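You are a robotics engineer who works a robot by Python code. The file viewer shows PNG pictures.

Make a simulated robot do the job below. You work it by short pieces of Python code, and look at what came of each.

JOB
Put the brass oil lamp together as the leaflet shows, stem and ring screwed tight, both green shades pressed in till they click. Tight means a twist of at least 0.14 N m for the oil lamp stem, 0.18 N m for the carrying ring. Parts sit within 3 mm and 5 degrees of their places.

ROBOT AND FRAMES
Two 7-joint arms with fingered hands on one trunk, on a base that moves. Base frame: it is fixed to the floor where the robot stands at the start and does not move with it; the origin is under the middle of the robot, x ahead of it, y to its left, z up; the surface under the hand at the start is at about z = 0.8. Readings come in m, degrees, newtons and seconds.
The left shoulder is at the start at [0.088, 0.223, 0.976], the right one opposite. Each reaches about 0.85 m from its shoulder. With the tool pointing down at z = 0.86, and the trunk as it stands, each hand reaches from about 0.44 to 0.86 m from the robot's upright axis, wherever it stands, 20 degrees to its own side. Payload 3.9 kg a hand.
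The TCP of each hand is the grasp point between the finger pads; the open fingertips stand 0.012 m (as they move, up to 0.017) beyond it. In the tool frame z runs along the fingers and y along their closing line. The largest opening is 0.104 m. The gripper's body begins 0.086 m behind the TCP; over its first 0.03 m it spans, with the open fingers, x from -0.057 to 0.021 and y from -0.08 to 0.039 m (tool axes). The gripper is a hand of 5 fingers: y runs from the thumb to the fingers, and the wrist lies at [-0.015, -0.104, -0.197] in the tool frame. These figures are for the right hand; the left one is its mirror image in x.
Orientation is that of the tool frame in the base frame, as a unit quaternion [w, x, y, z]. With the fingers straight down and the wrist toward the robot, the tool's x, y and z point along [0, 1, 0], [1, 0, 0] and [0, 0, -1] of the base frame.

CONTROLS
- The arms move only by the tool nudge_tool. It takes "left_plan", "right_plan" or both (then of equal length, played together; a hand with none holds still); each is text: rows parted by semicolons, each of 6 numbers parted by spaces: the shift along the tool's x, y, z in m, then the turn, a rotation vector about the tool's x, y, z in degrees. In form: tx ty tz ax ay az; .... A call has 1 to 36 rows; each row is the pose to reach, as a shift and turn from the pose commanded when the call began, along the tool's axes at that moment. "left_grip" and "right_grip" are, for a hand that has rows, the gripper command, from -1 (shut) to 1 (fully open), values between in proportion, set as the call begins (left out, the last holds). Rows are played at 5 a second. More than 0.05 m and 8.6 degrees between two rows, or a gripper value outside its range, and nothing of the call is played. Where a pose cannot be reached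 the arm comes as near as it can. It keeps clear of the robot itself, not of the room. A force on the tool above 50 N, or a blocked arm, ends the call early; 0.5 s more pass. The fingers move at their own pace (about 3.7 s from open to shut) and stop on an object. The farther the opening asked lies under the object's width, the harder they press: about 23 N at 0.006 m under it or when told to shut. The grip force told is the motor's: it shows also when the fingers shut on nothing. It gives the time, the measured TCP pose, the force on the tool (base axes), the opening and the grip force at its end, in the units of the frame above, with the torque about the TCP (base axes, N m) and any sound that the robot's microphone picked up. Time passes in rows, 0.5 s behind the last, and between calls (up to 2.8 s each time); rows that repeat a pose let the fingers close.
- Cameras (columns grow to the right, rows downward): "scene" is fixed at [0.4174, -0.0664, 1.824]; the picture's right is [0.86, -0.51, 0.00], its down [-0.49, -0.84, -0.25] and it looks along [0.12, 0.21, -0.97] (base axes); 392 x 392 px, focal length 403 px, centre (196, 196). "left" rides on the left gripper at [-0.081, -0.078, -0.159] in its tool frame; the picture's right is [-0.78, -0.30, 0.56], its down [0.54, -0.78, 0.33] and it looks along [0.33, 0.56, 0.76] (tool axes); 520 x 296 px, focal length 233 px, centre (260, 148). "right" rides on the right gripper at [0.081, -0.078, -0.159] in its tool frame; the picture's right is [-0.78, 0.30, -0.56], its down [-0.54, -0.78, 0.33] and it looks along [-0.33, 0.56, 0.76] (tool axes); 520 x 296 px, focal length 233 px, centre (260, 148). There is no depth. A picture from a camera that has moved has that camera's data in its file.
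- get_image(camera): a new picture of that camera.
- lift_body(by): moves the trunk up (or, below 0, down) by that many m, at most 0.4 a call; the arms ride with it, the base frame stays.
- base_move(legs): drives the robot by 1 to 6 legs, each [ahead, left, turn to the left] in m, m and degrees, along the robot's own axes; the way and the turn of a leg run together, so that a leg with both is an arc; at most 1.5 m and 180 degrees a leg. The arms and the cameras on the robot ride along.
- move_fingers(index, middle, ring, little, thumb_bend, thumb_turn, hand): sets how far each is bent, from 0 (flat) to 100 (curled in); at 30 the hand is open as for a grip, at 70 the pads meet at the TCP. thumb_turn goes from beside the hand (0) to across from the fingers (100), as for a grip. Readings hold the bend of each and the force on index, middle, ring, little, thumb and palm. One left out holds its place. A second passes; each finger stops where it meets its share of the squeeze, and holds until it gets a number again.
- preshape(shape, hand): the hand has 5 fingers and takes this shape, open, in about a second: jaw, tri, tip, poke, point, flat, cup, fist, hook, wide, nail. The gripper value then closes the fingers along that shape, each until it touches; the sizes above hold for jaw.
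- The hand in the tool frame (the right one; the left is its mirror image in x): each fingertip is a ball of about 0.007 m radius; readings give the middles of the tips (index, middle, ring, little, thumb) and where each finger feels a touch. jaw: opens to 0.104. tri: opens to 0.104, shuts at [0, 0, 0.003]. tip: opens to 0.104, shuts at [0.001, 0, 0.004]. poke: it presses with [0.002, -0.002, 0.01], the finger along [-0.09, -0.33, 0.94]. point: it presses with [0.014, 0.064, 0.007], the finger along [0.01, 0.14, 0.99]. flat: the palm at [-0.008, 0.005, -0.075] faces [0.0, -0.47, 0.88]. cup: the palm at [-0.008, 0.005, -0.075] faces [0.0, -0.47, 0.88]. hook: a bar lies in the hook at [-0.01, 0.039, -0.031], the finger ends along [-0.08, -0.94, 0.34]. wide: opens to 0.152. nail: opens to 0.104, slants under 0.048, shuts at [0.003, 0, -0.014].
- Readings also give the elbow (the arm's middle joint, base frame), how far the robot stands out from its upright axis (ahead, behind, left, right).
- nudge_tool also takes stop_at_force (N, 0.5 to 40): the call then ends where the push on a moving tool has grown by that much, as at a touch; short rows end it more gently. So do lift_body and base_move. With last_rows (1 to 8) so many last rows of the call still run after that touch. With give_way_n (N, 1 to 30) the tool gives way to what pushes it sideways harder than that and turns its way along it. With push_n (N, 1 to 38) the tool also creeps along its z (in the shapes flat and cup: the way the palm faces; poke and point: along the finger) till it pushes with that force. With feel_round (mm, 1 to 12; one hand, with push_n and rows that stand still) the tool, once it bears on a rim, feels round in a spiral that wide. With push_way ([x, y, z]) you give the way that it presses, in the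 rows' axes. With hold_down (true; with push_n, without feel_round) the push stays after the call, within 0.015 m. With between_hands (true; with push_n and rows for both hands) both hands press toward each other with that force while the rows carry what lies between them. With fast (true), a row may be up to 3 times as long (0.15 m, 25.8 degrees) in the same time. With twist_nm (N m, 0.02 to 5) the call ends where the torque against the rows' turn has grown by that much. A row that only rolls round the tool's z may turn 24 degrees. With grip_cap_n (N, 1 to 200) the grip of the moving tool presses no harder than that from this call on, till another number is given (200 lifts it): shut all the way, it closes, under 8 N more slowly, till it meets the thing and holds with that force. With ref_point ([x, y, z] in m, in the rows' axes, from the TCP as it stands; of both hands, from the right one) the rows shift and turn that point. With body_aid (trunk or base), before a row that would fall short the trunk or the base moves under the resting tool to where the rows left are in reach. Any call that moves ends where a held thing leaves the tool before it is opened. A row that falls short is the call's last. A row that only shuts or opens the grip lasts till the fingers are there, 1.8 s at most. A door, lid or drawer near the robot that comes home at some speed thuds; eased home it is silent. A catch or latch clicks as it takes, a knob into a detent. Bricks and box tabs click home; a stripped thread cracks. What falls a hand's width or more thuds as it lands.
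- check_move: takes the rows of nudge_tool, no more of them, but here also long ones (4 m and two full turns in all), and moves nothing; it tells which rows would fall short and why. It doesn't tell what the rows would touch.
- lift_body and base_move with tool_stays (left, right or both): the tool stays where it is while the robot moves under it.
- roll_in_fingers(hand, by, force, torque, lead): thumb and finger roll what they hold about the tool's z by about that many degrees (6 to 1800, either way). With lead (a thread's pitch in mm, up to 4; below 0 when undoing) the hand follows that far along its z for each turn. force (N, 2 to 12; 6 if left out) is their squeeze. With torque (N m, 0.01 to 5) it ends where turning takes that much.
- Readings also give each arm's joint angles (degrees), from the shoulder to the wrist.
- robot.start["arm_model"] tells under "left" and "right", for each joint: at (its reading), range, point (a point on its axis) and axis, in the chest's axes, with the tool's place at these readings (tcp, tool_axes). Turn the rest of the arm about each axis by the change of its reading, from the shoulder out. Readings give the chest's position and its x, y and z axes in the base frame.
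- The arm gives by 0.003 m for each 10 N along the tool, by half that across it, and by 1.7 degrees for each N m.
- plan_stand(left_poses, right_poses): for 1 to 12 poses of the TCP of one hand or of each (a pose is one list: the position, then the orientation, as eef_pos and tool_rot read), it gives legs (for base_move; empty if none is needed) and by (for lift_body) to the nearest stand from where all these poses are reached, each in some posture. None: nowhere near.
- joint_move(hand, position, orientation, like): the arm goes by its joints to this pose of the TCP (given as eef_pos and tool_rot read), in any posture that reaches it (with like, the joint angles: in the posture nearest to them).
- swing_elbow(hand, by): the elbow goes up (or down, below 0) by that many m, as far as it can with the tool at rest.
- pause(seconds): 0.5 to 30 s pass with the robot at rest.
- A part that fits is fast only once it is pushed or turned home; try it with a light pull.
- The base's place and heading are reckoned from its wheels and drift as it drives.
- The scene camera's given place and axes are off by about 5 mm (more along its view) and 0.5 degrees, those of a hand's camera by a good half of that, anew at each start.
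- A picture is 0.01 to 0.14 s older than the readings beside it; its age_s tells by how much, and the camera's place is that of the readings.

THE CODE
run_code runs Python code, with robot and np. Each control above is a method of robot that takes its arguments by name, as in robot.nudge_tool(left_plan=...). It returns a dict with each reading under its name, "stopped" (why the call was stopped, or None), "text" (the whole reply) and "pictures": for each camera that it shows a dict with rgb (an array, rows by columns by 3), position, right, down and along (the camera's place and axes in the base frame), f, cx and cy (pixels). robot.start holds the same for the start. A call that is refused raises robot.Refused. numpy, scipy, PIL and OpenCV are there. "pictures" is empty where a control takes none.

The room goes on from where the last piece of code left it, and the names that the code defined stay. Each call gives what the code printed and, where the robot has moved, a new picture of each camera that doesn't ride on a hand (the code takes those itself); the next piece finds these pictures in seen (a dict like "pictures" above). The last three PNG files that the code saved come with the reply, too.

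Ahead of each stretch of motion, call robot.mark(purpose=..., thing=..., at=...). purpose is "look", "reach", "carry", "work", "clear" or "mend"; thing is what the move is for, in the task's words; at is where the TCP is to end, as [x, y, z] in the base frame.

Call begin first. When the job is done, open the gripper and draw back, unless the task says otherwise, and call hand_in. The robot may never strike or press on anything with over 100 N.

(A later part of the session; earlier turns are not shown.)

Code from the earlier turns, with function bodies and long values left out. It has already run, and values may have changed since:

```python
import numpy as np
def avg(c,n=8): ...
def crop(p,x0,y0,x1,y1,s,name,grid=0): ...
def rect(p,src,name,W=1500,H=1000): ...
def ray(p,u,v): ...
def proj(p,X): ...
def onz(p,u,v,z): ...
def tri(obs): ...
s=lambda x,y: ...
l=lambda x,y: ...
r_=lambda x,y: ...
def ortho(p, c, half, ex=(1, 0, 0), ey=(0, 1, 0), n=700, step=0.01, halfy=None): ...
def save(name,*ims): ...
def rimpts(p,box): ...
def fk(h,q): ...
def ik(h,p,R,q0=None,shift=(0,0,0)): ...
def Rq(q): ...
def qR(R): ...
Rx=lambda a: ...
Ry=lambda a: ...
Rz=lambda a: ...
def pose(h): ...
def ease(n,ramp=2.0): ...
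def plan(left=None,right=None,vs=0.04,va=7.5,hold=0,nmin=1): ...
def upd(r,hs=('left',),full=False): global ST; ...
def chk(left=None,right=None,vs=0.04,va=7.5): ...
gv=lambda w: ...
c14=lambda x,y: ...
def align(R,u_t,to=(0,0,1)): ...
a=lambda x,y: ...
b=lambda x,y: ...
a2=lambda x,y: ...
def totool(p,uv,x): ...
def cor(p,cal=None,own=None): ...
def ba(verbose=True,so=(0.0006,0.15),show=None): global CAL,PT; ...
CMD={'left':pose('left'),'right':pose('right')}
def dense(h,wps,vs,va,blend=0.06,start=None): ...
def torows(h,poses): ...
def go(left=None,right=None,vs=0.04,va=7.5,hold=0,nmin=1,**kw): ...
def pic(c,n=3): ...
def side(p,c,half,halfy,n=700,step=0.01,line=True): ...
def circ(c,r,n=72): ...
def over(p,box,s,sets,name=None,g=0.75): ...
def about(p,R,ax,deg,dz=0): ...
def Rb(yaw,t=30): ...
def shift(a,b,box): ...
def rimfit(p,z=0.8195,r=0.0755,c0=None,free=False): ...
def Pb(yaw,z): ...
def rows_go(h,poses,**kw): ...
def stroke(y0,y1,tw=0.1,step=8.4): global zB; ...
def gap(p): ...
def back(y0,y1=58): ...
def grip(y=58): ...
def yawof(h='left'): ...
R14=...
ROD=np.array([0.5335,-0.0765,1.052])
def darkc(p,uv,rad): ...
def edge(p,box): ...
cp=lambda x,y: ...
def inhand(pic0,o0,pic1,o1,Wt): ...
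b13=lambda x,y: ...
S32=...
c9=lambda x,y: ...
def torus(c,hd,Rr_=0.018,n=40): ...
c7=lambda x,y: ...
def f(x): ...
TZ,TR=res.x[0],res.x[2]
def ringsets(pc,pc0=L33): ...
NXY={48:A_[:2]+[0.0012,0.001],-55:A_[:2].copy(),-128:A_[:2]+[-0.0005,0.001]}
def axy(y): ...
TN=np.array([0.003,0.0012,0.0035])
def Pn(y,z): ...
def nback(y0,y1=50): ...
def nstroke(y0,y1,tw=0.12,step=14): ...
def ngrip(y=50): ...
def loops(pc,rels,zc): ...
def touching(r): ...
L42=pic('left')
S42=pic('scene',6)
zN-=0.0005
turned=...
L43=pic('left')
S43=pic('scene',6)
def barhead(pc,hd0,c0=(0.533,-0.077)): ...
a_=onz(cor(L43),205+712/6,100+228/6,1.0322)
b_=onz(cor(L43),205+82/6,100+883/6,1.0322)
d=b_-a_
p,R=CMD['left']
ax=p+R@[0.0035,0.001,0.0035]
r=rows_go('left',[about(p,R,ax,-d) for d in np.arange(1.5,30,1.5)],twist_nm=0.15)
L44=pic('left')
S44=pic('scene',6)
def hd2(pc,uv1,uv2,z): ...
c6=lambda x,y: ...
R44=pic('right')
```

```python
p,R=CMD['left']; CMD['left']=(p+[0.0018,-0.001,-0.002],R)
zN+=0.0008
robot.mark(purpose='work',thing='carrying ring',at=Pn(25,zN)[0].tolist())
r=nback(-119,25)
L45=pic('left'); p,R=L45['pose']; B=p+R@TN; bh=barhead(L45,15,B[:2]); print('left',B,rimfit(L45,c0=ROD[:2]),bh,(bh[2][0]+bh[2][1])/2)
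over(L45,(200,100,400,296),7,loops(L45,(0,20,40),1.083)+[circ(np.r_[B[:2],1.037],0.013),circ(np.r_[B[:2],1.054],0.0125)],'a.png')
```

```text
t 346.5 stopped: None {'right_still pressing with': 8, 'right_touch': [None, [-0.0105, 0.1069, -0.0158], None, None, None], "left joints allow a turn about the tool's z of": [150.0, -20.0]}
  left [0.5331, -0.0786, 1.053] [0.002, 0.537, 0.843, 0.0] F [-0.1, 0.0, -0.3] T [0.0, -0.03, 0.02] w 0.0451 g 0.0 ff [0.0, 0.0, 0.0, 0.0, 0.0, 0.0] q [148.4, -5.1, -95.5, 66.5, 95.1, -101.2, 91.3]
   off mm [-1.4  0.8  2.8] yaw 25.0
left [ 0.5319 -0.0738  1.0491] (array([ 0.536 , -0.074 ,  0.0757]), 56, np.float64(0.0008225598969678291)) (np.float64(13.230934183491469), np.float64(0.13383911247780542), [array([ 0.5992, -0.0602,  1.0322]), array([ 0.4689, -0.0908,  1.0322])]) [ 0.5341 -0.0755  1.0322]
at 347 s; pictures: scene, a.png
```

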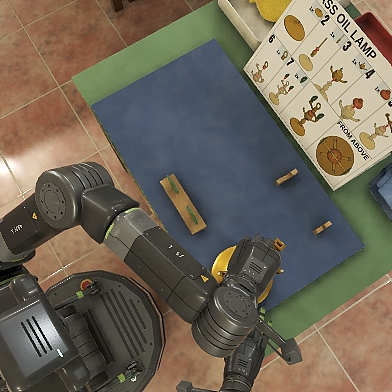

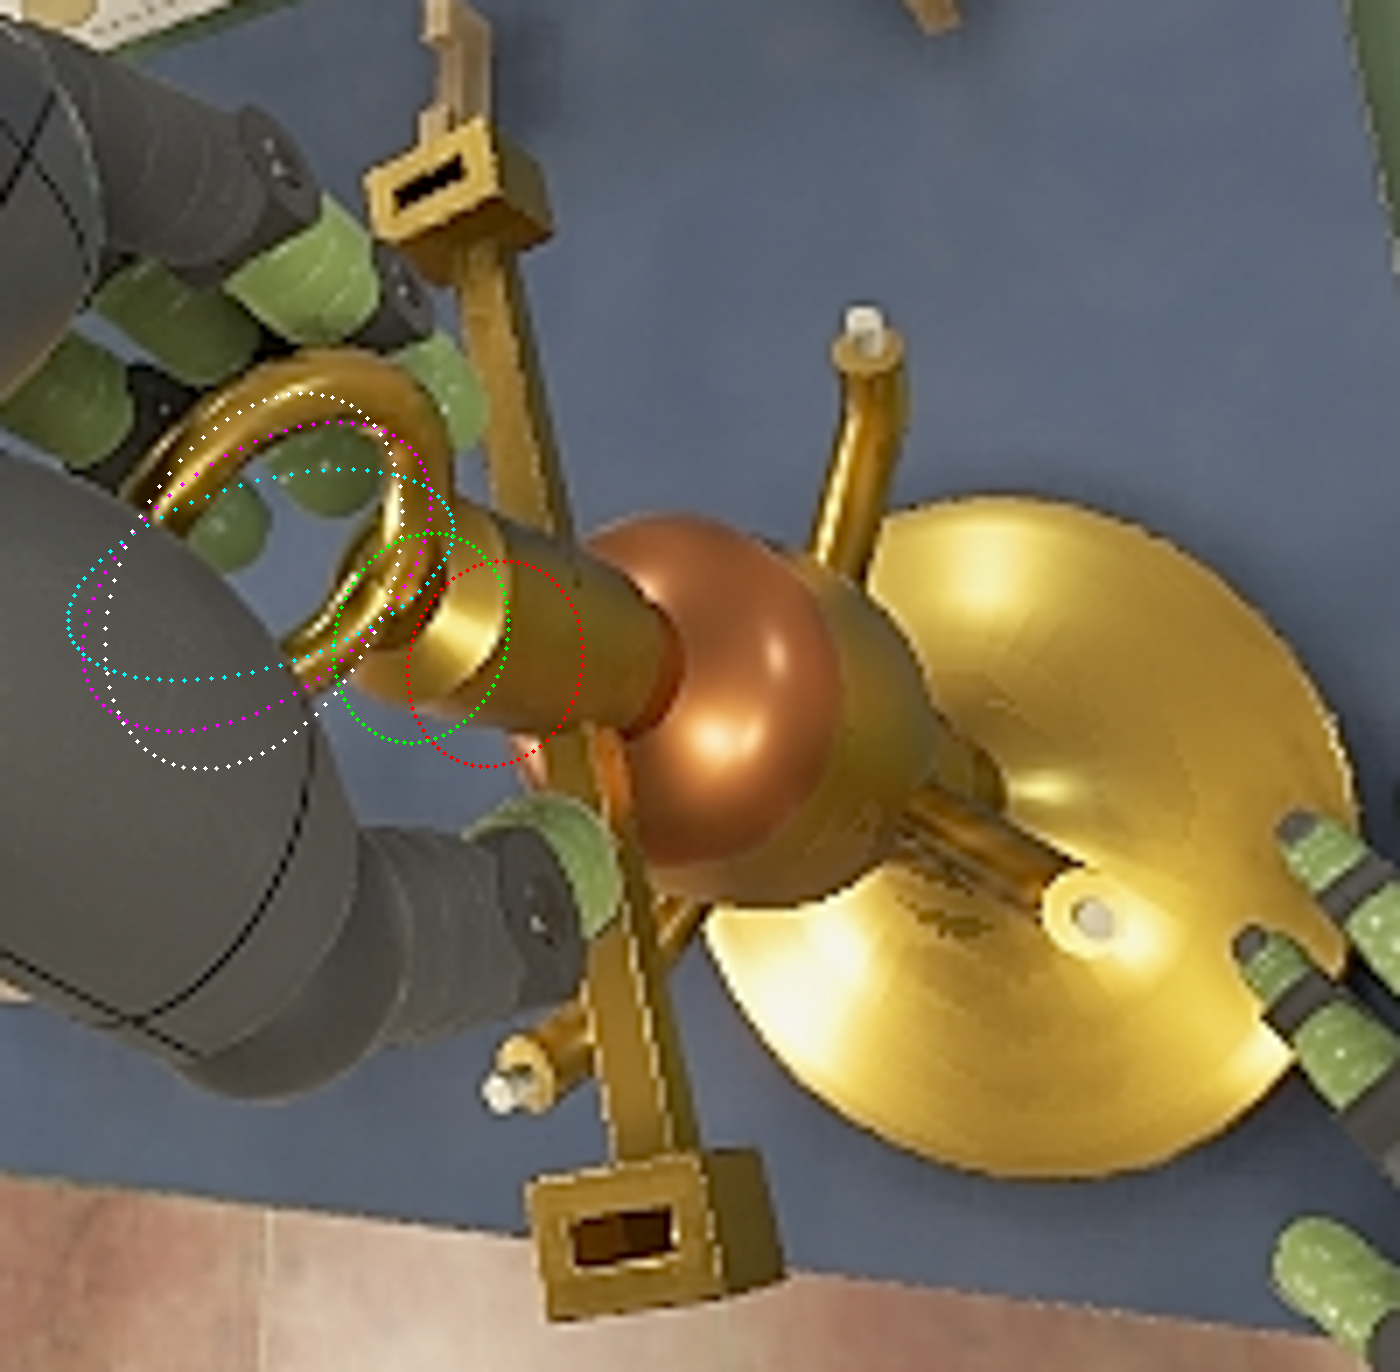

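```python
c7=lambda x,y:(200+x/7,100+y/7)
b45=hd2(L45,c7(622,1236),c7(430,181),1.0322); print('bar',b45,'wicks',hd2(L45,c7(500,1092),c7(864,322),0.984),'nut',onz(cor(L45),*c7(418,602),1.054))
def lp(c,hs): return [torus(np.r_[c[:2],1.0833],h,TR,80) for h in hs]
bx=(205,140,290,225)
i1=over(L42,bx,8,lp([0.5323,-0.0748],(18,28,38)));i2=over(L43,bx,8,lp([0.533,-0.0761],(-40,-30,-20)))
i3=over(L44,bx,8,lp([0.5347,-0.0758],(-50,-40,-30)));i4=over(L45,bx,8,lp(b45[2],(-50,-40,-30)))
save('a.png',i1,i2);save('b.png',i3,i4)
```

```text
bar (14.2, 0.1417, array([ 0.5378, -0.0734,  1.0322])) wicks (-27.9, 0.1287, array([ 0.5356, -0.0758,  0.984 ])) nut [ 0.5361 -0.0735  1.054 ]
at 347 s; pictures: a.png, b.png
```

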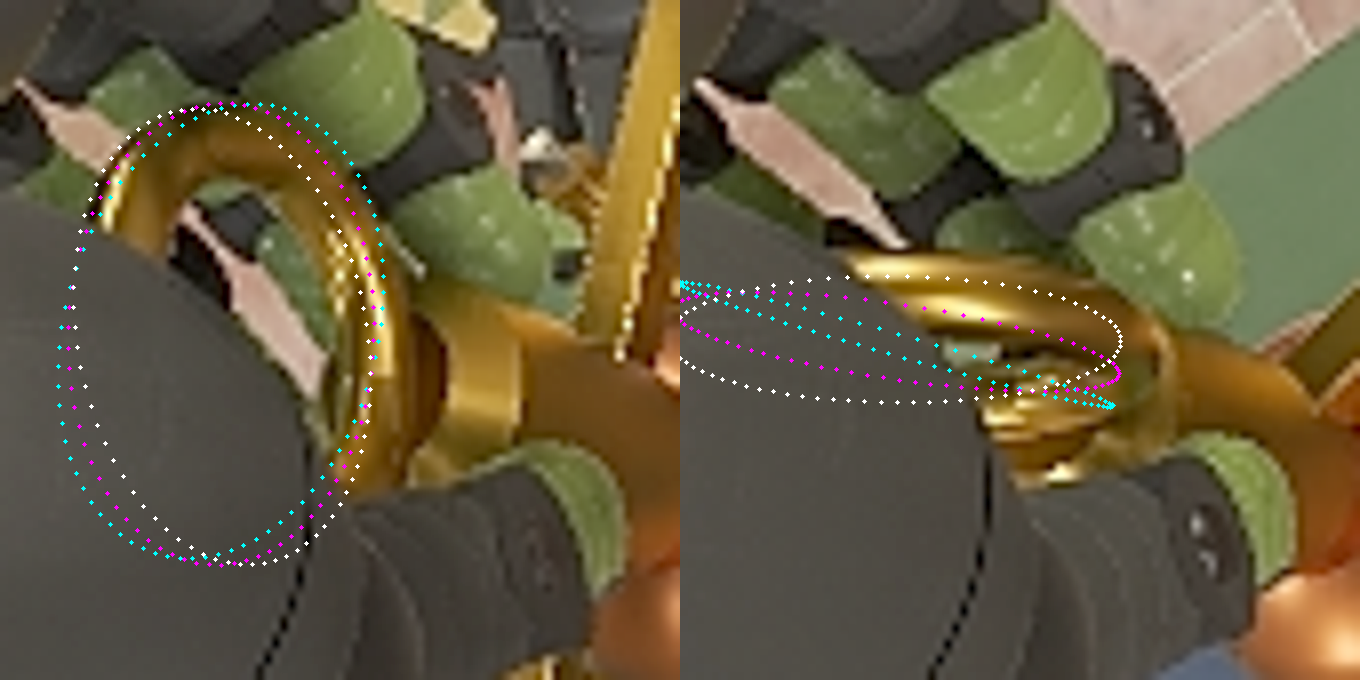

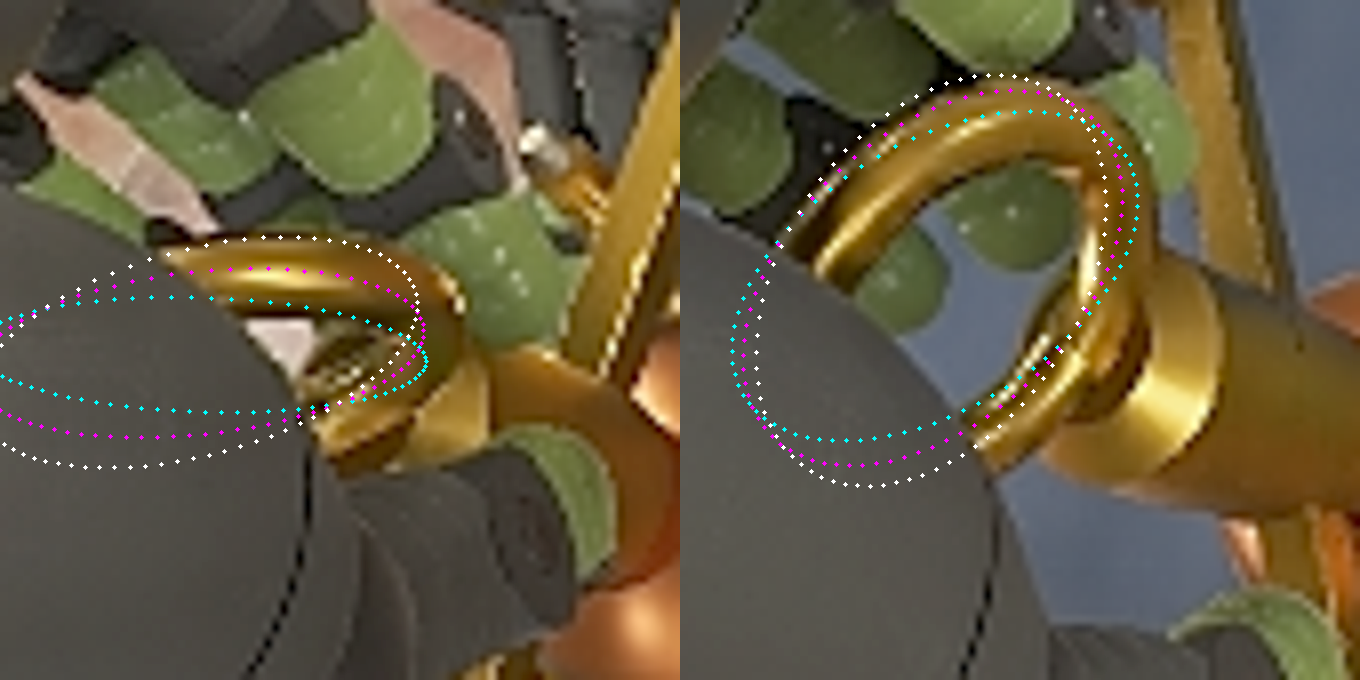

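```python
print(NXY, TN, zN)
print(CMD)
print(pose('left'), pose('right'))
```

```text
{48: array([ 0.5347, -0.0756]), -55: array([ 0.5329, -0.0783]), -128: array([ 0.5324, -0.0753])} [0.003  0.0012 0.0035] 1.0457000000000005
{'left': (array([ 0.5345, -0.0794,  1.0502]), array([[-0.4226,  0.9063,  0.    ],
       [ 0.9063,  0.4226,  0.    ],
       [ 0.    ,  0.    , -1.    ]])), 'right': (array([ 0.4419, -0.2   ,  0.7984]), array([[-0.6409,  0.7637,  0.0769],
       [ 0.7676,  0.6371,  0.0699],
       [ 0.0045,  0.1038, -0.9946]]))}
(array([ 0.5331, -0.0786,  1.053 ]), array([[-0.4227,  0.9063,  0.0034],
       [ 0.9063,  0.4227, -0.0022],
       [-0.0034,  0.0022, -1.    ]])) (array([ 0.4412, -0.1995,  0.7956]), array([[-0.6394,  0.7643,  0.084 ],
       [ 0.7689,  0.6355,  0.0709],
       [ 0.0008,  0.1099, -0.9939]]))
at 347 s; pictures: none, as the robot has not moved
```

```python
S50=pic('scene',4); L50=pic('left',4); R50=pic('right',4)
crop(S50,100,80,360,330,4,'a.png',20)
crop(L50,0,0,520,296,2,'b.png',40)
crop(R50,0,0,520,296,2,'c.png',40)
```

```text
at 347 s; pictures: a.png, b.png, c.png
```

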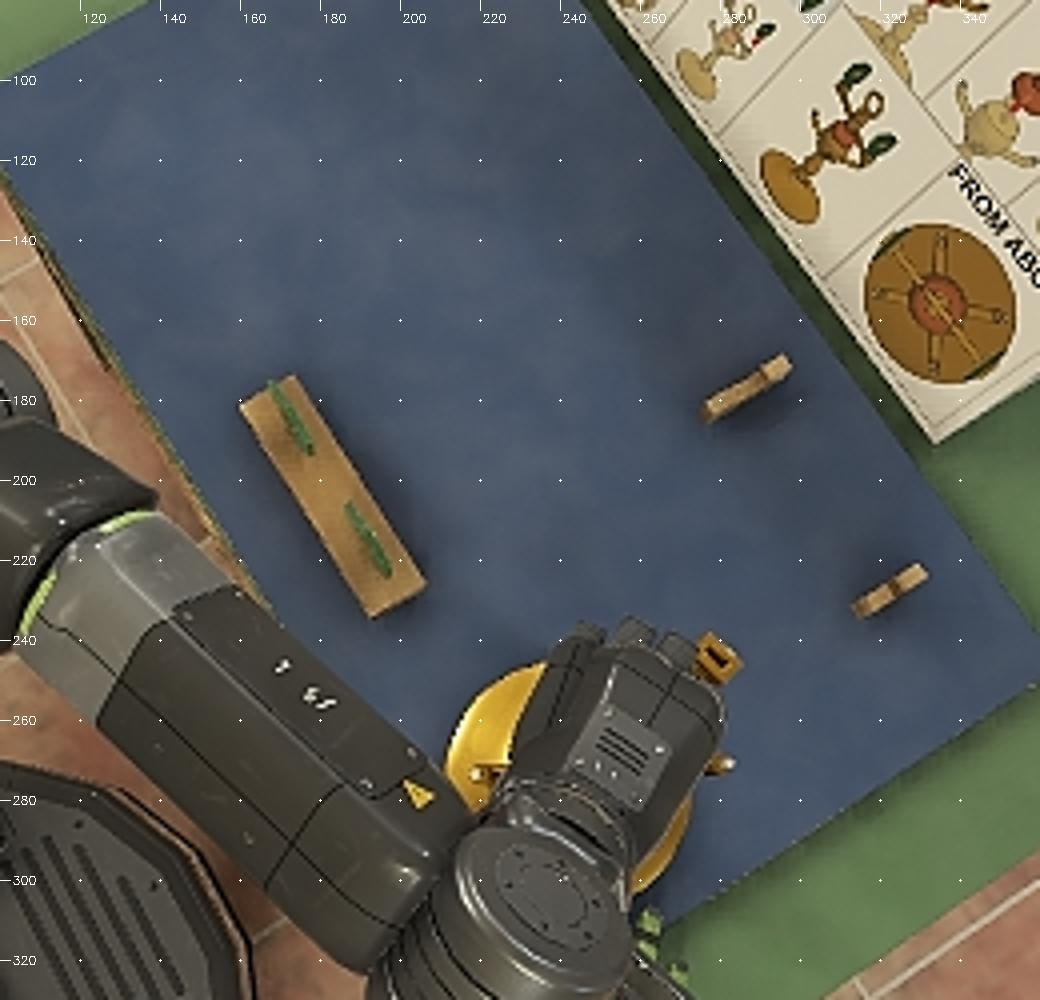

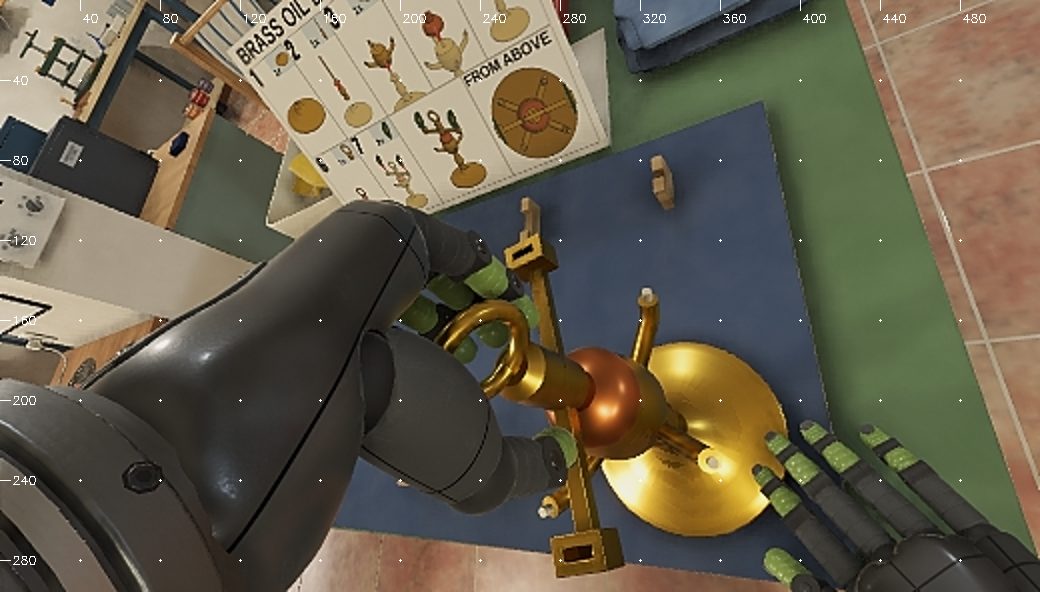

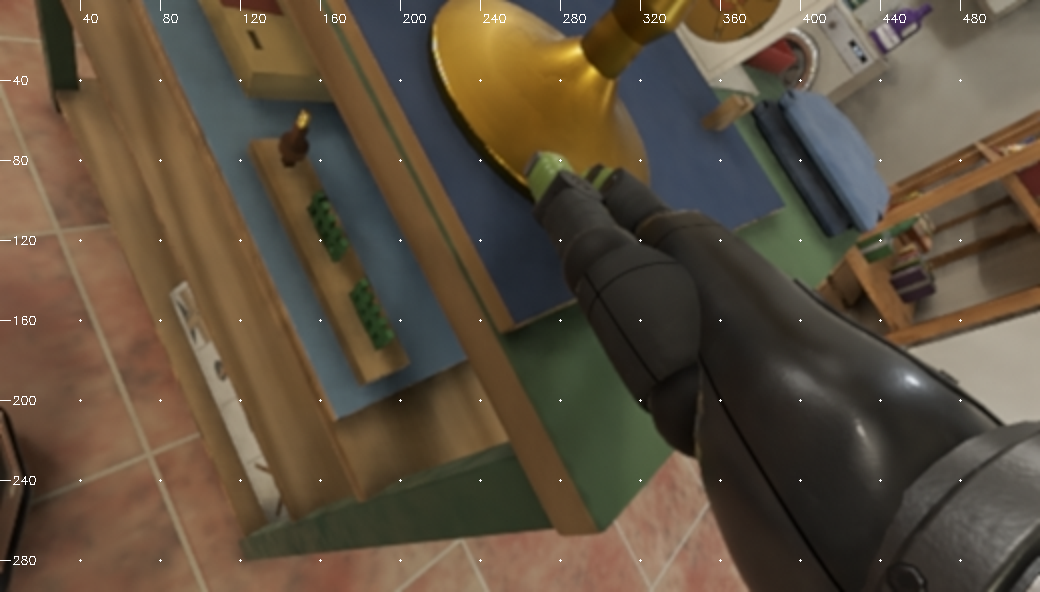

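```python
for k in NXY: NXY[k]=NXY[k]+np.array([0.0033,0.0003])
robot.mark(purpose='work',thing='carrying ring',at=[float(x) for x in Pn(25,zN)[0]])
r=ngrip(25)
print(r.get('left_touch'))
L51=pic('left',3); crop(L51,200,110,360,260,6,'b.png',20)
```

```text
t 348.1 stopped: None {'left_mean force': [0.6, 0.29, 0.05], 'left_touch': [[-0.0028, 0.0124, 0.0039], [0.0085, 0.0127, 0.004], None, None, [0.0021, -0.012, 0.0027]], 'right_mean force': [-0.38, -1.91, 8.51], 'right_still pressing with': 8, 'right_touch': [None, [-0.0096, 0.1071, -0.0148], None, None, None], "left joints allow a turn about the tool's z of": [150.0, -20.0]}
  left [0.5367, -0.0785, 1.0514] [0.001, 0.538, 0.843, -0.001] F [0.0, -0.1, 0.4] T [0.03, 0.01, 0.03] w 0.0219 g 10.5 ff [0.5, 0.4, 0.0, 0.1, 1.0, 0.0] q [148.1, -5.3, -95.7, 65.8, 94.9, -101.0, 90.6]
   off mm [-1.1  0.6  2.2] yaw 24.9
[[-0.0028, 0.0124, 0.0039], [0.0085, 0.0127, 0.004], None, None, [0.0021, -0.012, 0.0027]]
at 348 s; pictures: scene, b.png
```

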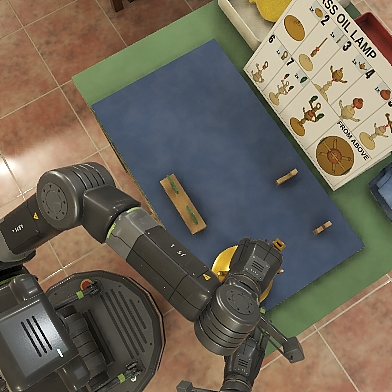

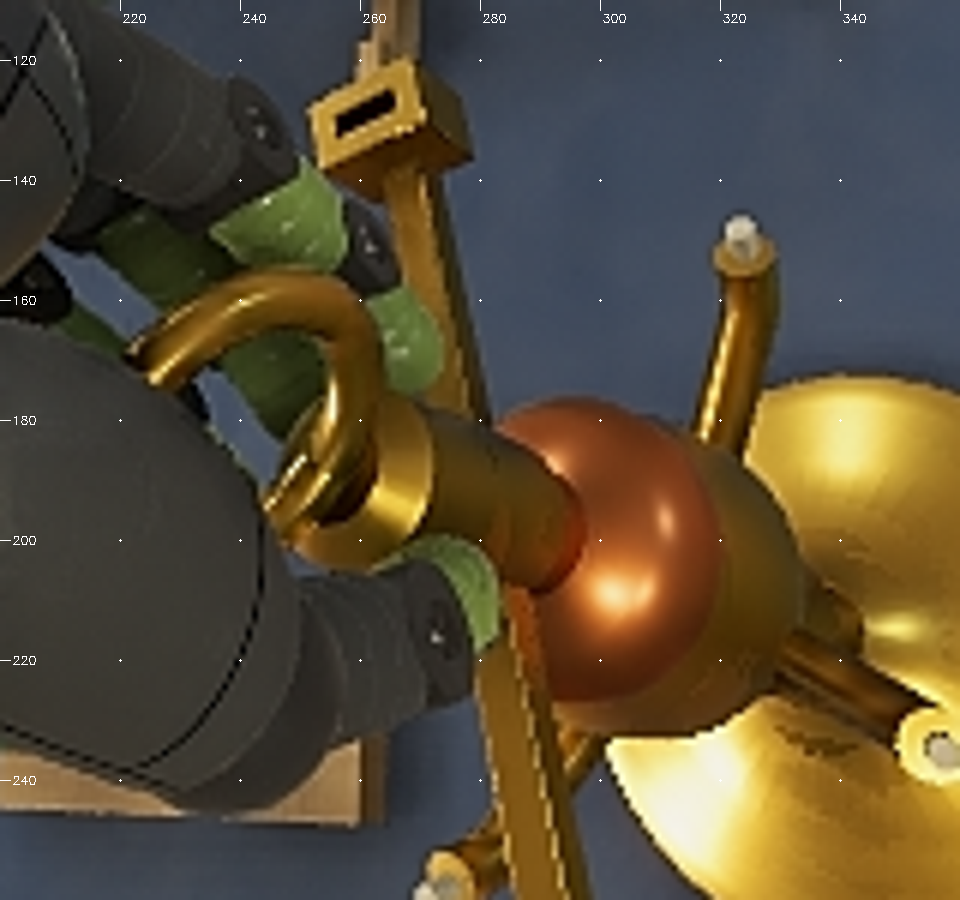

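```python
r=nstroke(25,-50,tw=0.24,step=2.5)
print(r['text'])
L52=pic('left',3); crop(L52,180,90,380,290,5,'b.png',20)
```

```text
t 354.1 stopped: stopped in row 18 (left hand): the force on the tool changed by as much as was asked; the commanded pose now lies on the row's line, as far along as the tool got {'left_touch': [[-0.0012, 0.0049, 0.0012], [0.0112, 0.0159, 0.0044], [0.0239, 0.0083, 0.0007], None, [0.003, -0.0065, 0.0011]], 'right_still pressing with': 8, 'right_touch': [None, [-0.0101, 0.1065, -0.0148], None, None, None], "left joints allow a turn about the tool's z of": [110.0, -60.0], 'stopped in row 18 (left hand)': "the force on the tool changed by as much as was asked; the commanded pose now lies on the row's line, as far along as the tool got"}
  left [0.5298, -0.0852, 1.0503] [0.0, 0.804, 0.594, 0.0] F [-1.0, -4.9, -0.2] T [0.02, -0.05, 0.04] w 0.0153 g 22.9 ff [1.9, 11.4, 3.0, 0.0, 17.5, 0.0] q [141.8, 7.4, -86.4, 79.5, 92.5, -83.6, 58.4]
   off mm [-3.4 -6.3  1.7] yaw -17.1
t: 354.1
left_eef_pos: [0.5298, -0.0852, 1.0503]
left_tool_rot: [0.0, 0.804, 0.594, 0.0]
left_contact_force: [-1.0, -4.9, -0.2]
left_torque: [0.02, -0.05, 0.04]
left_gripper_width: 0.0153
left_grasp_force: 22.9
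left_shape: jaw
left_bend: [72.0, 60.0, 67.0, 68.0, 65.0, 100.0]
left_finger forces: [1.9, 11.4, 3.0, 0.0, 17.5, 0.0]
left_fingertips: [[-0.0064, 0.0058, 0.0013], [0.0099, 0.0205, 0.0037], [0.0274, 0.0108, 0.0003], [0.0438, 0.0133, -0.0135], [0.0008, -0.0102, 0.0015]]
left_touch: [[-0.0012, 0.0049, 0.0012], [0.0112, 0.0159, 0.0044], [0.0239, 0.0083, 0.0007], -, [0.003, -0.0065, 0.0011]]
left_joint angles: [141.8, 7.4, -86.4, 79.5, 92.5, -83.6, 58.4]
left_elbow: [0.3511, 0.2473, 1.1709]
right_eef_pos: [0.442, -0.2011, 0.7952]
right_tool_rot: [0.021, 0.424, 0.904, 0.048]
right_contact_force: [0.3, -0.3, 7.6]
right_still pressing with: 8
right_torque: [0.52, -0.7, -0.12]
right_gripper_width: 0.0958
right_grasp_force: 0.3
right_shape: flat
right_bend: [0.0, 0.0, 0.0, 0.0, 70.0, 0.0]
right_finger forces: [0.1, 7.8, 0.0, 0.0, 0.1, 0.1]
right_fingertips: [[0.0122, 0.0958, -0.0252], [-0.0112, 0.1055, -0.0187], [-0.0313, 0.097, -0.0238], [-0.0551, 0.0763, -0.038], [0.0398, 0.0574, -0.0474]]
right_touch: [-, [-0.0101, 0.1065, -0.0148], -, -, -]
right_joint angles: [95.4, 76.7, -76.9, 135.9, -105.9, 53.5, -155.9]
right_elbow: [0.1812, -0.5382, 0.9627]
left joints allow a turn about the tool's z of: [110.0, -60.0]
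trunk travel left (down, up): [-0.111, 0.281]
robot x, y, heading: [-0.0025, -0.001, -0.2]
stands out: [0.59, 0.444, 0.305, 0.608]
chest position: [0.0507, -0.0024, 0.9859]
chest axes: [[0.9612, 0.001, -0.276], [-0.0002, 1.0, 0.0027], [0.276, -0.0026, 0.9612]]
stopped in row 18 (left hand): the force on the tool changed by as much as was asked; the commanded pose now lies on the row's line, as far along as the tool got
at 354 s; pictures: scene, b.png
```

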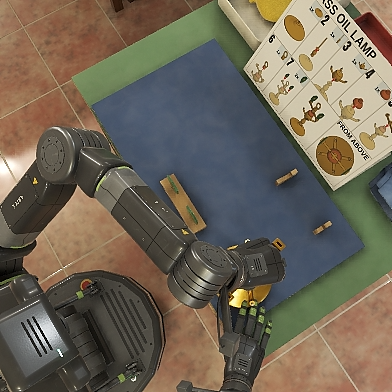

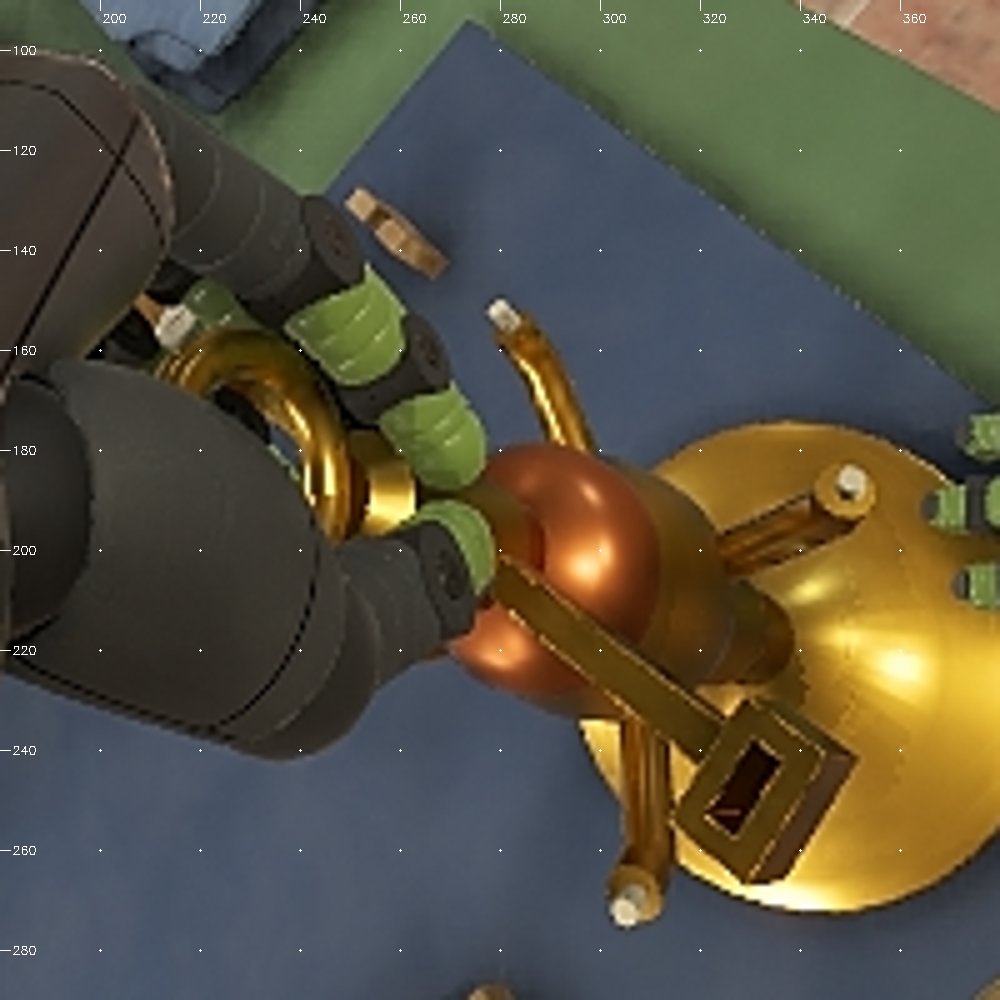

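```python
S52=pic('scene',4); R52=pic('right',4)
for p in (L50,L51,L52,R50,R52):
    try: print(rimfit(p,c0=ROD[:2]))
    except Exception as e: print(e)
a=over(R50,(200,0,340,120),5,[]);b=over(R52,(200,0,340,120),5,[]);save('a.png',a,b)
crop(S52,200,210,320,330,8,'c.png',10)
```

```text
(array([ 0.536 , -0.074 ,  0.0757]), 56, np.float64(0.0008310028724415225))
(array([ 0.539 , -0.0755,  0.0757]), 56, np.float64(0.0007675193817443647))
(array([ 0.5359, -0.0757,  0.0755]), 68, np.float64(0.0004789214754683673))
(array([ 0.5242, -0.0821,  0.0703]), 27, np.float64(0.0001843924763671158))
(array([ 0.5293, -0.0792,  0.0715]), 27, np.float64(0.00017398957338060804))
at 354 s; pictures: a.png, c.png
```

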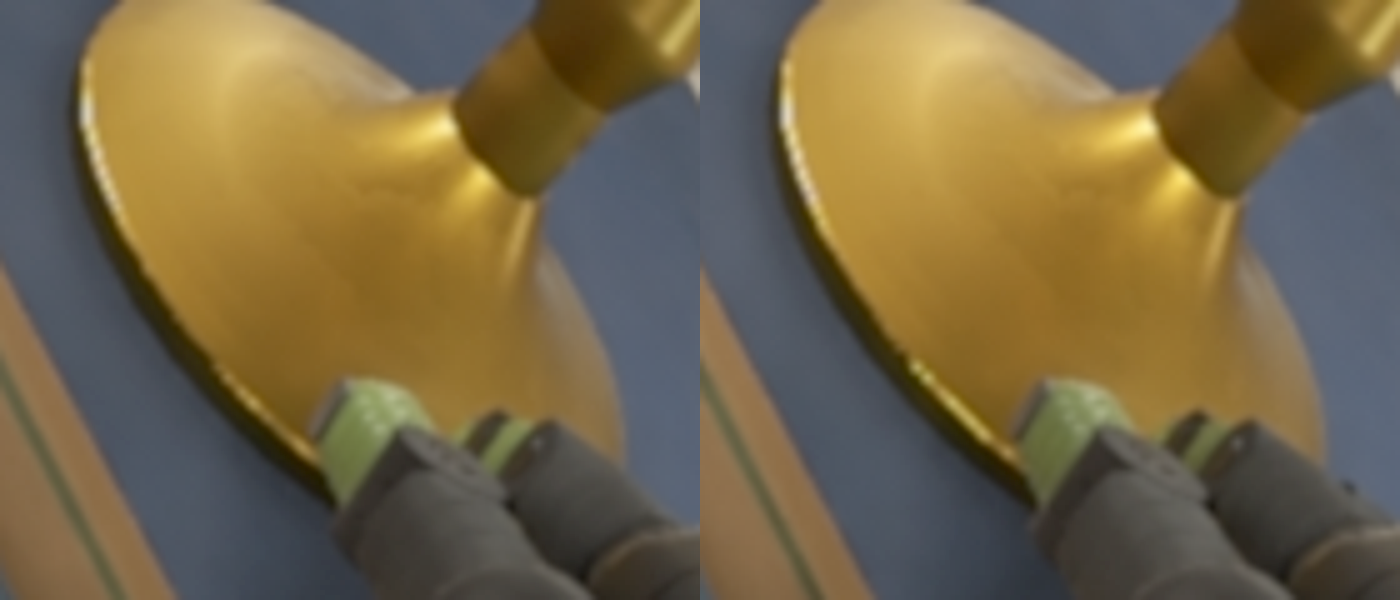

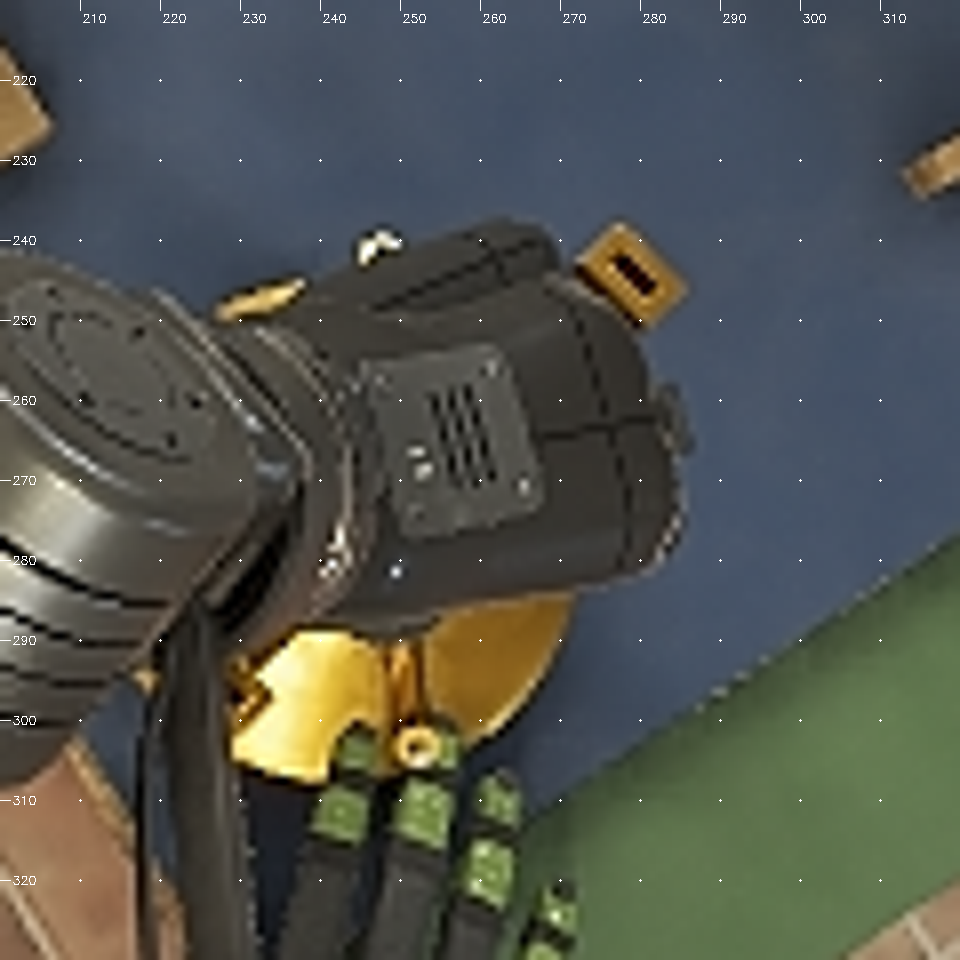

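```python
print(TR)
a=over(L52,(200,140,290,220),8,lp((0.5359,-0.0757),[-42,-60,-75]))
b=over(L51,(200,140,290,220),8,lp((0.539,-0.0755),[-42,-60,-75]))
save('a.png',a,b)
a=over(L52,(200,140,290,220),8,[])
b=over(L51,(200,140,290,220),8,[])
save('b.png',a,b)
```

```text
0.020774284071656178
at 354 s; pictures: a.png, b.png
```

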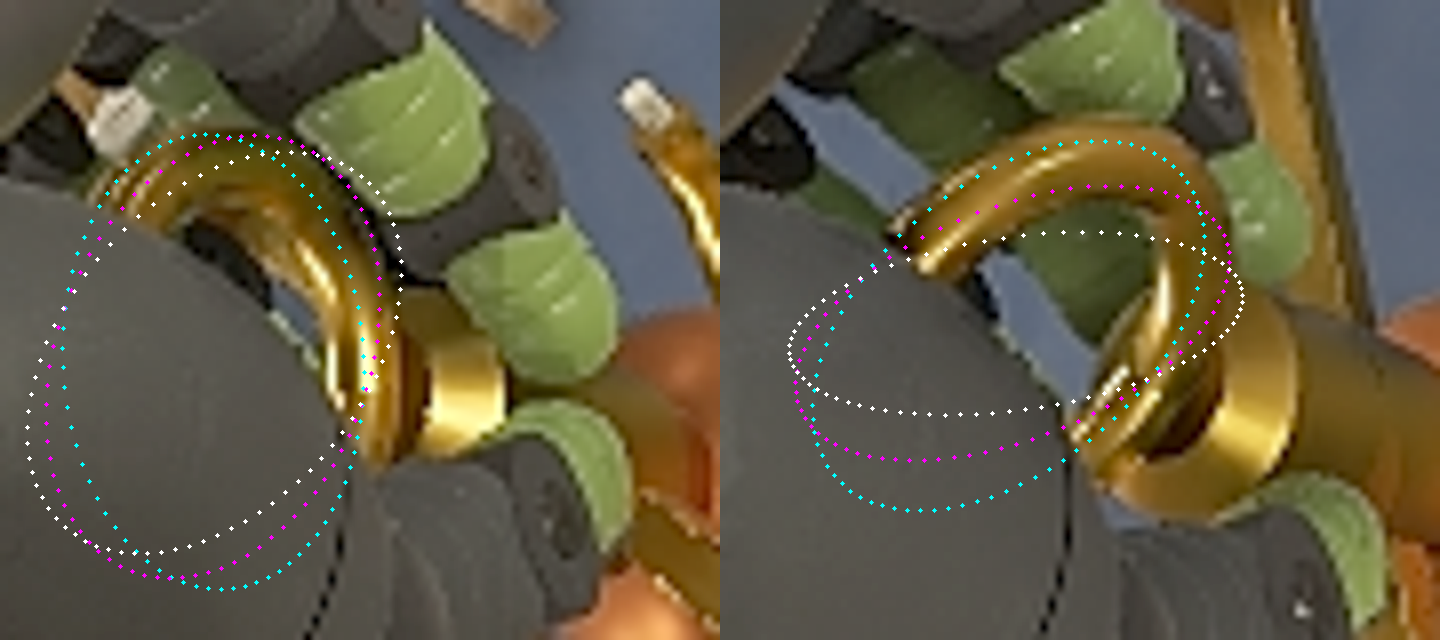

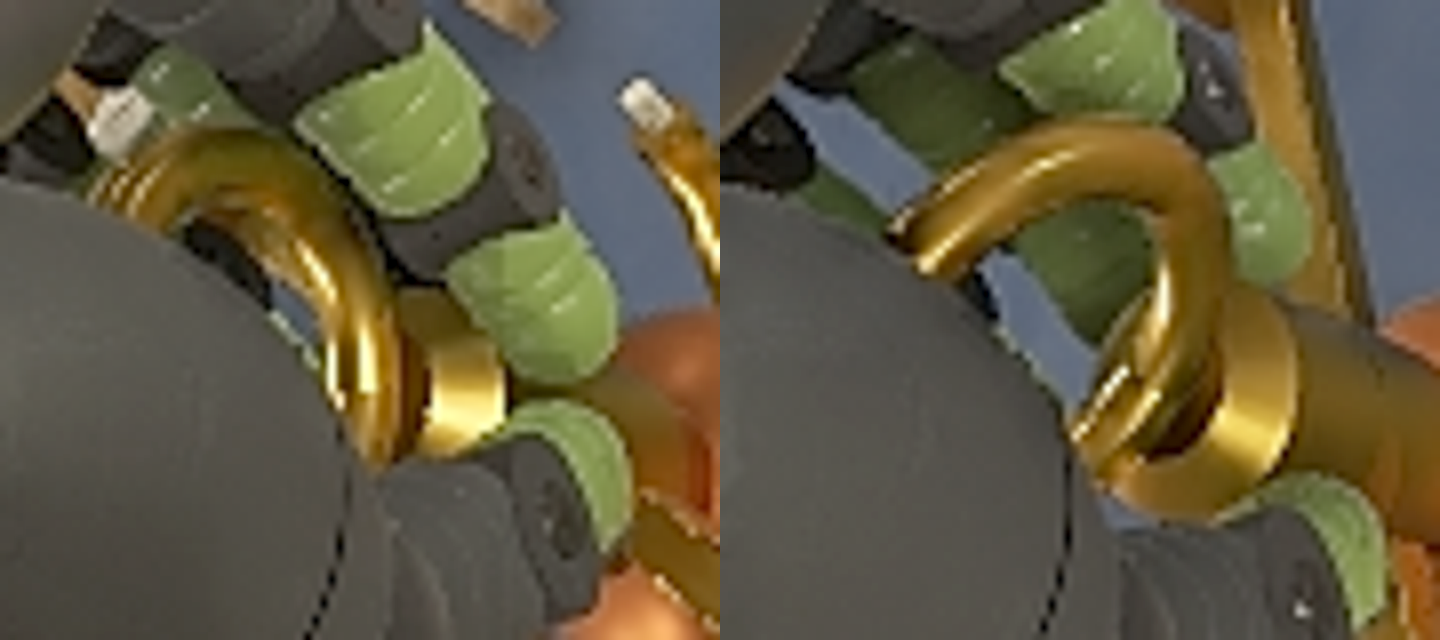

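```python
TW=np.array([-0.0026,0.0,0.0035])
def Pw(y,z): return (np.r_[axy(y),z]-Rb(y,0)@TW,Rb(y,0))
# commanded pose after the force stop: measured pose minus usual reading offset
pL,RL=pose('left'); CMD['left']=(pL-np.array([-0.0012,0.0007,0.0015]),Rb(-17.1,0))
p0=CMD['left'][0]
zW=1.078
rows=[CMD['left']]*3
pc=Pn(-17.1,zN+0.001)[0]
rows+=[(p0+0.4*(pc-p0),Rb(-16,0)),Pn(-11,zN+0.001),Pn(-4,zN+0.002),Pn(3,zN+0.006)]
def mix(y,z,f): return ((1-f)*Pn(y,z)[0]+f*Pw(y,z)[0],Rb(y,0))
rows+=[mix(9,zN+0.015,0.3),mix(13,zN+0.025,0.7),mix(15,zW-0.001,0.95),Pw(15,zW)]
robot.mark(purpose='mend',thing='carrying ring',at=[float(x) for x in rows[-1][0]])
r=rows_go('left',rows,left_grip=gv(0.040))
L53=pic('left',4)
print(rimfit(L53,c0=ROD[:2]), L53['pose'][0]+L53['pose'][1]@TW)
c=rimfit(L53,c0=ROD[:2])[0]
over(L53,(220,140,330,240),9,lp(c,[-35,-45,-55]),'a.png')
```

```text
t 358.3 stopped: None {'right_still pressing with': 8, 'right_touch': [None, [-0.01, 0.1069, -0.0149], None, None, None], "left joints allow a turn about the tool's z of": [130.0, -30.0]}
  left [0.538, -0.0706, 1.0826] [0.002, 0.606, 0.796, -0.002] F [0.5, -0.3, 0.0] T [-0.03, 0.01, -0.02] w 0.0417 g 0.0 ff [0.1, 0.1, 0.0, 0.0, 0.1, 0.0] q [149.0, -1.8, -91.9, 66.1, 93.8, -99.1, 80.2]
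   off mm [1.2 3.1 1.1] yaw 15.4
(array([ 0.5367, -0.0757,  0.0759]), 53, np.float64(0.0014981592533520767)) [ 0.5376 -0.0734  1.0793]
at 358 s; pictures: scene, a.png
```

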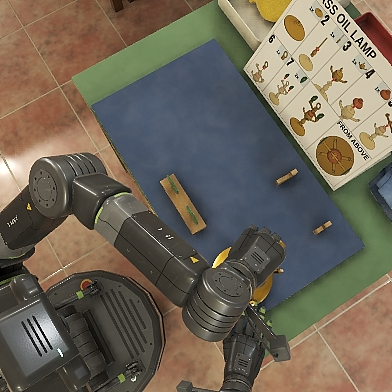

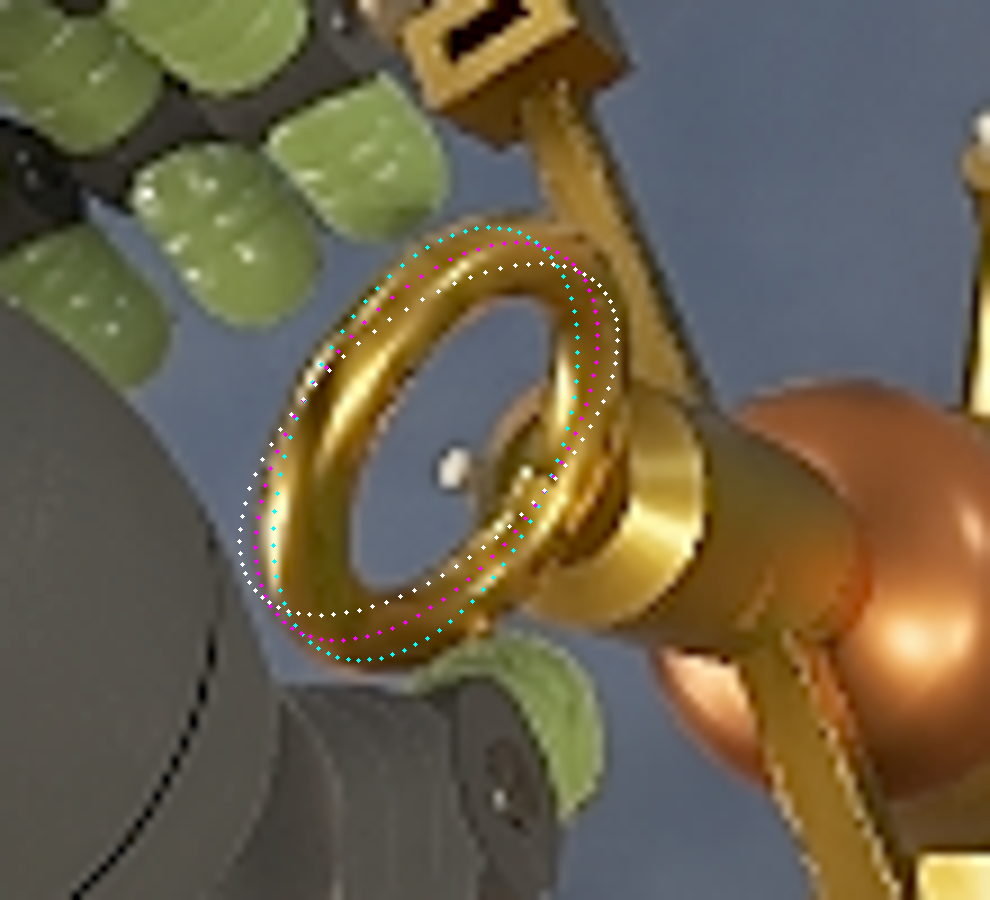

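```python
print(onz(cor(L53),268.9,189.1,1.083),onz(cor(L53),268.9,189.1,1.081))
CMD['left']=(CMD['left'][0]+np.array([0.0013,0.0027,0]),CMD['left'][1])
ys=[13,10,7,4]+list(np.arange(2,-61,-2.0))
rows=[Pw(y,zW) for y in ys]
robot.mark(purpose='work',thing='carrying ring',at=[float(x) for x in rows[12][0]])
r=rows_go('left',rows,left_grip=gv(0.024),twist_nm=0.25,stop_at_force=7)
print(r['left_fingertips'], r['right_torque'], r['right_contact_force'])
L54=pic('left',4)
c=rimfit(L54,c0=ROD[:2])[0]; print(c, L54['pose'][0]+L54['pose'][1]@TW)
over(L54,(220,140,330,240),9,lp(c,[-47,-60,-75]),'a.png')
```

```text
[ 0.5371 -0.076   1.083 ] [ 0.5377 -0.0748  1.081 ]
t 365.1 stopped: stopped in row 22 (left hand): the torque grew by the amount asked; the commanded pose is now the measured one {'left_touch': [[-0.0086, 0.0165, 0.0041], None, None, None, [0.0011, -0.017, 0.0]], 'right_still pressing with': 8, 'right_touch': [None, [-0.0102, 0.1071, -0.0151], None, None, None], "left joints allow a turn about the tool's z of": [90.0, -70.0], 'stopped in row 22 (left hand)': 'the torque grew by the amount asked; the commanded pose is now the measured one'}
  left [0.5397, -0.0711, 1.0836] [0.002, 0.854, 0.521, 0.003] F [2.6, 2.3, -0.1] T [0.02, 0.0, 0.22] w 0.0221 g 0.4 ff [6.6, 0.0, 0.0, 0.1, 3.6, 0.0] q [140.4, 8.7, -81.2, 73.8, 94.5, -84.0, 42.8]
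   off mm [1.3 5.4 2.1] yaw -27.2
[[-0.0042, 0.0187, 0.004], [0.0111, 0.0149, 0.0047], [0.0281, 0.0112, -0.0001], [0.0436, 0.0125, -0.0125], [-0.0045, -0.0186, 0.0035]] [0.54, -0.75, -0.14] [-1.0, -2.6, 9.3]
[ 0.5374 -0.0753  0.0757] [ 0.5398 -0.0745  1.0805]
at 365 s; pictures: scene, a.png
```

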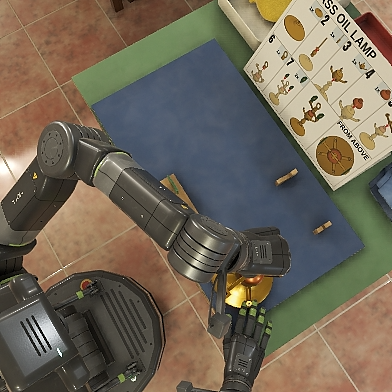

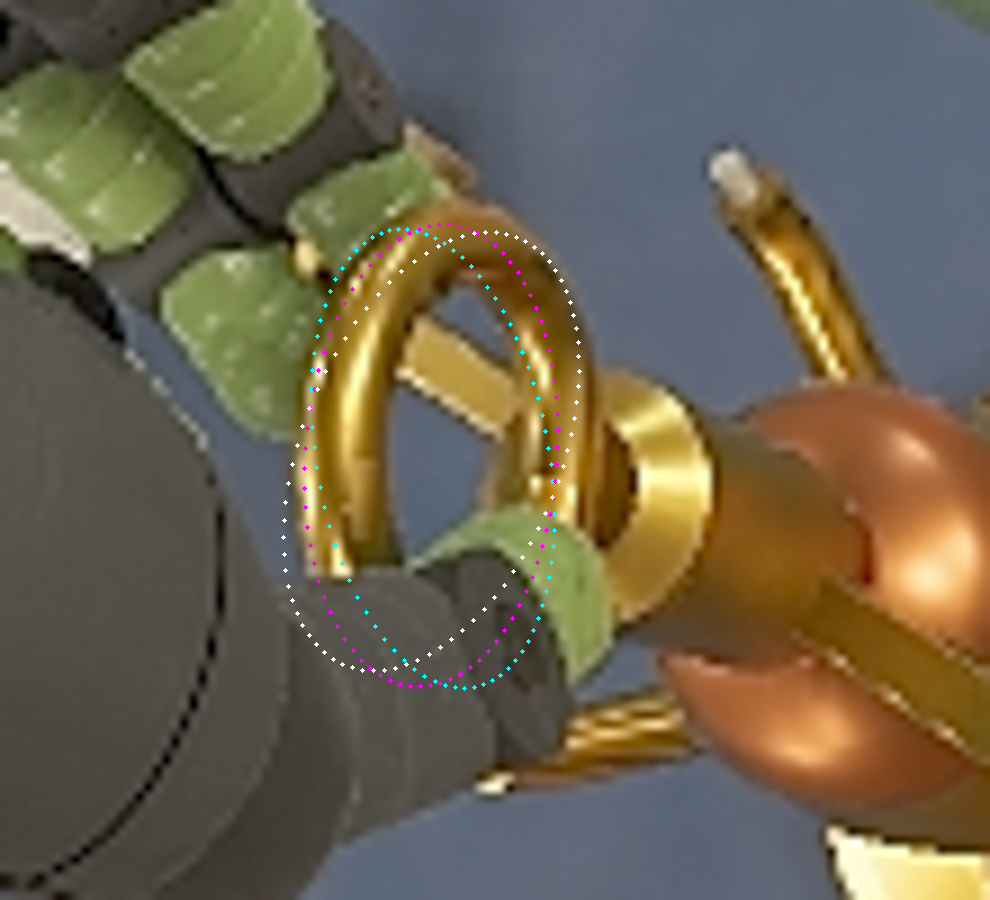

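```python
Ts=[]
for i in range(8):
    g=robot.get_image(camera='left'); Ts.append(g.get('left_torque'))
print(Ts, list(g.keys()))
S54=pic('scene',4)
crop(L54,200,100,400,296,5,'b.png',20)
crop(S54,200,210,320,330,8,'c.png',10)
```

```text
[None, None, None, None, None, None, None, None] ['stopped', 'text', 'taken', 'pictures']
at 365 s; pictures: b.png, c.png
```

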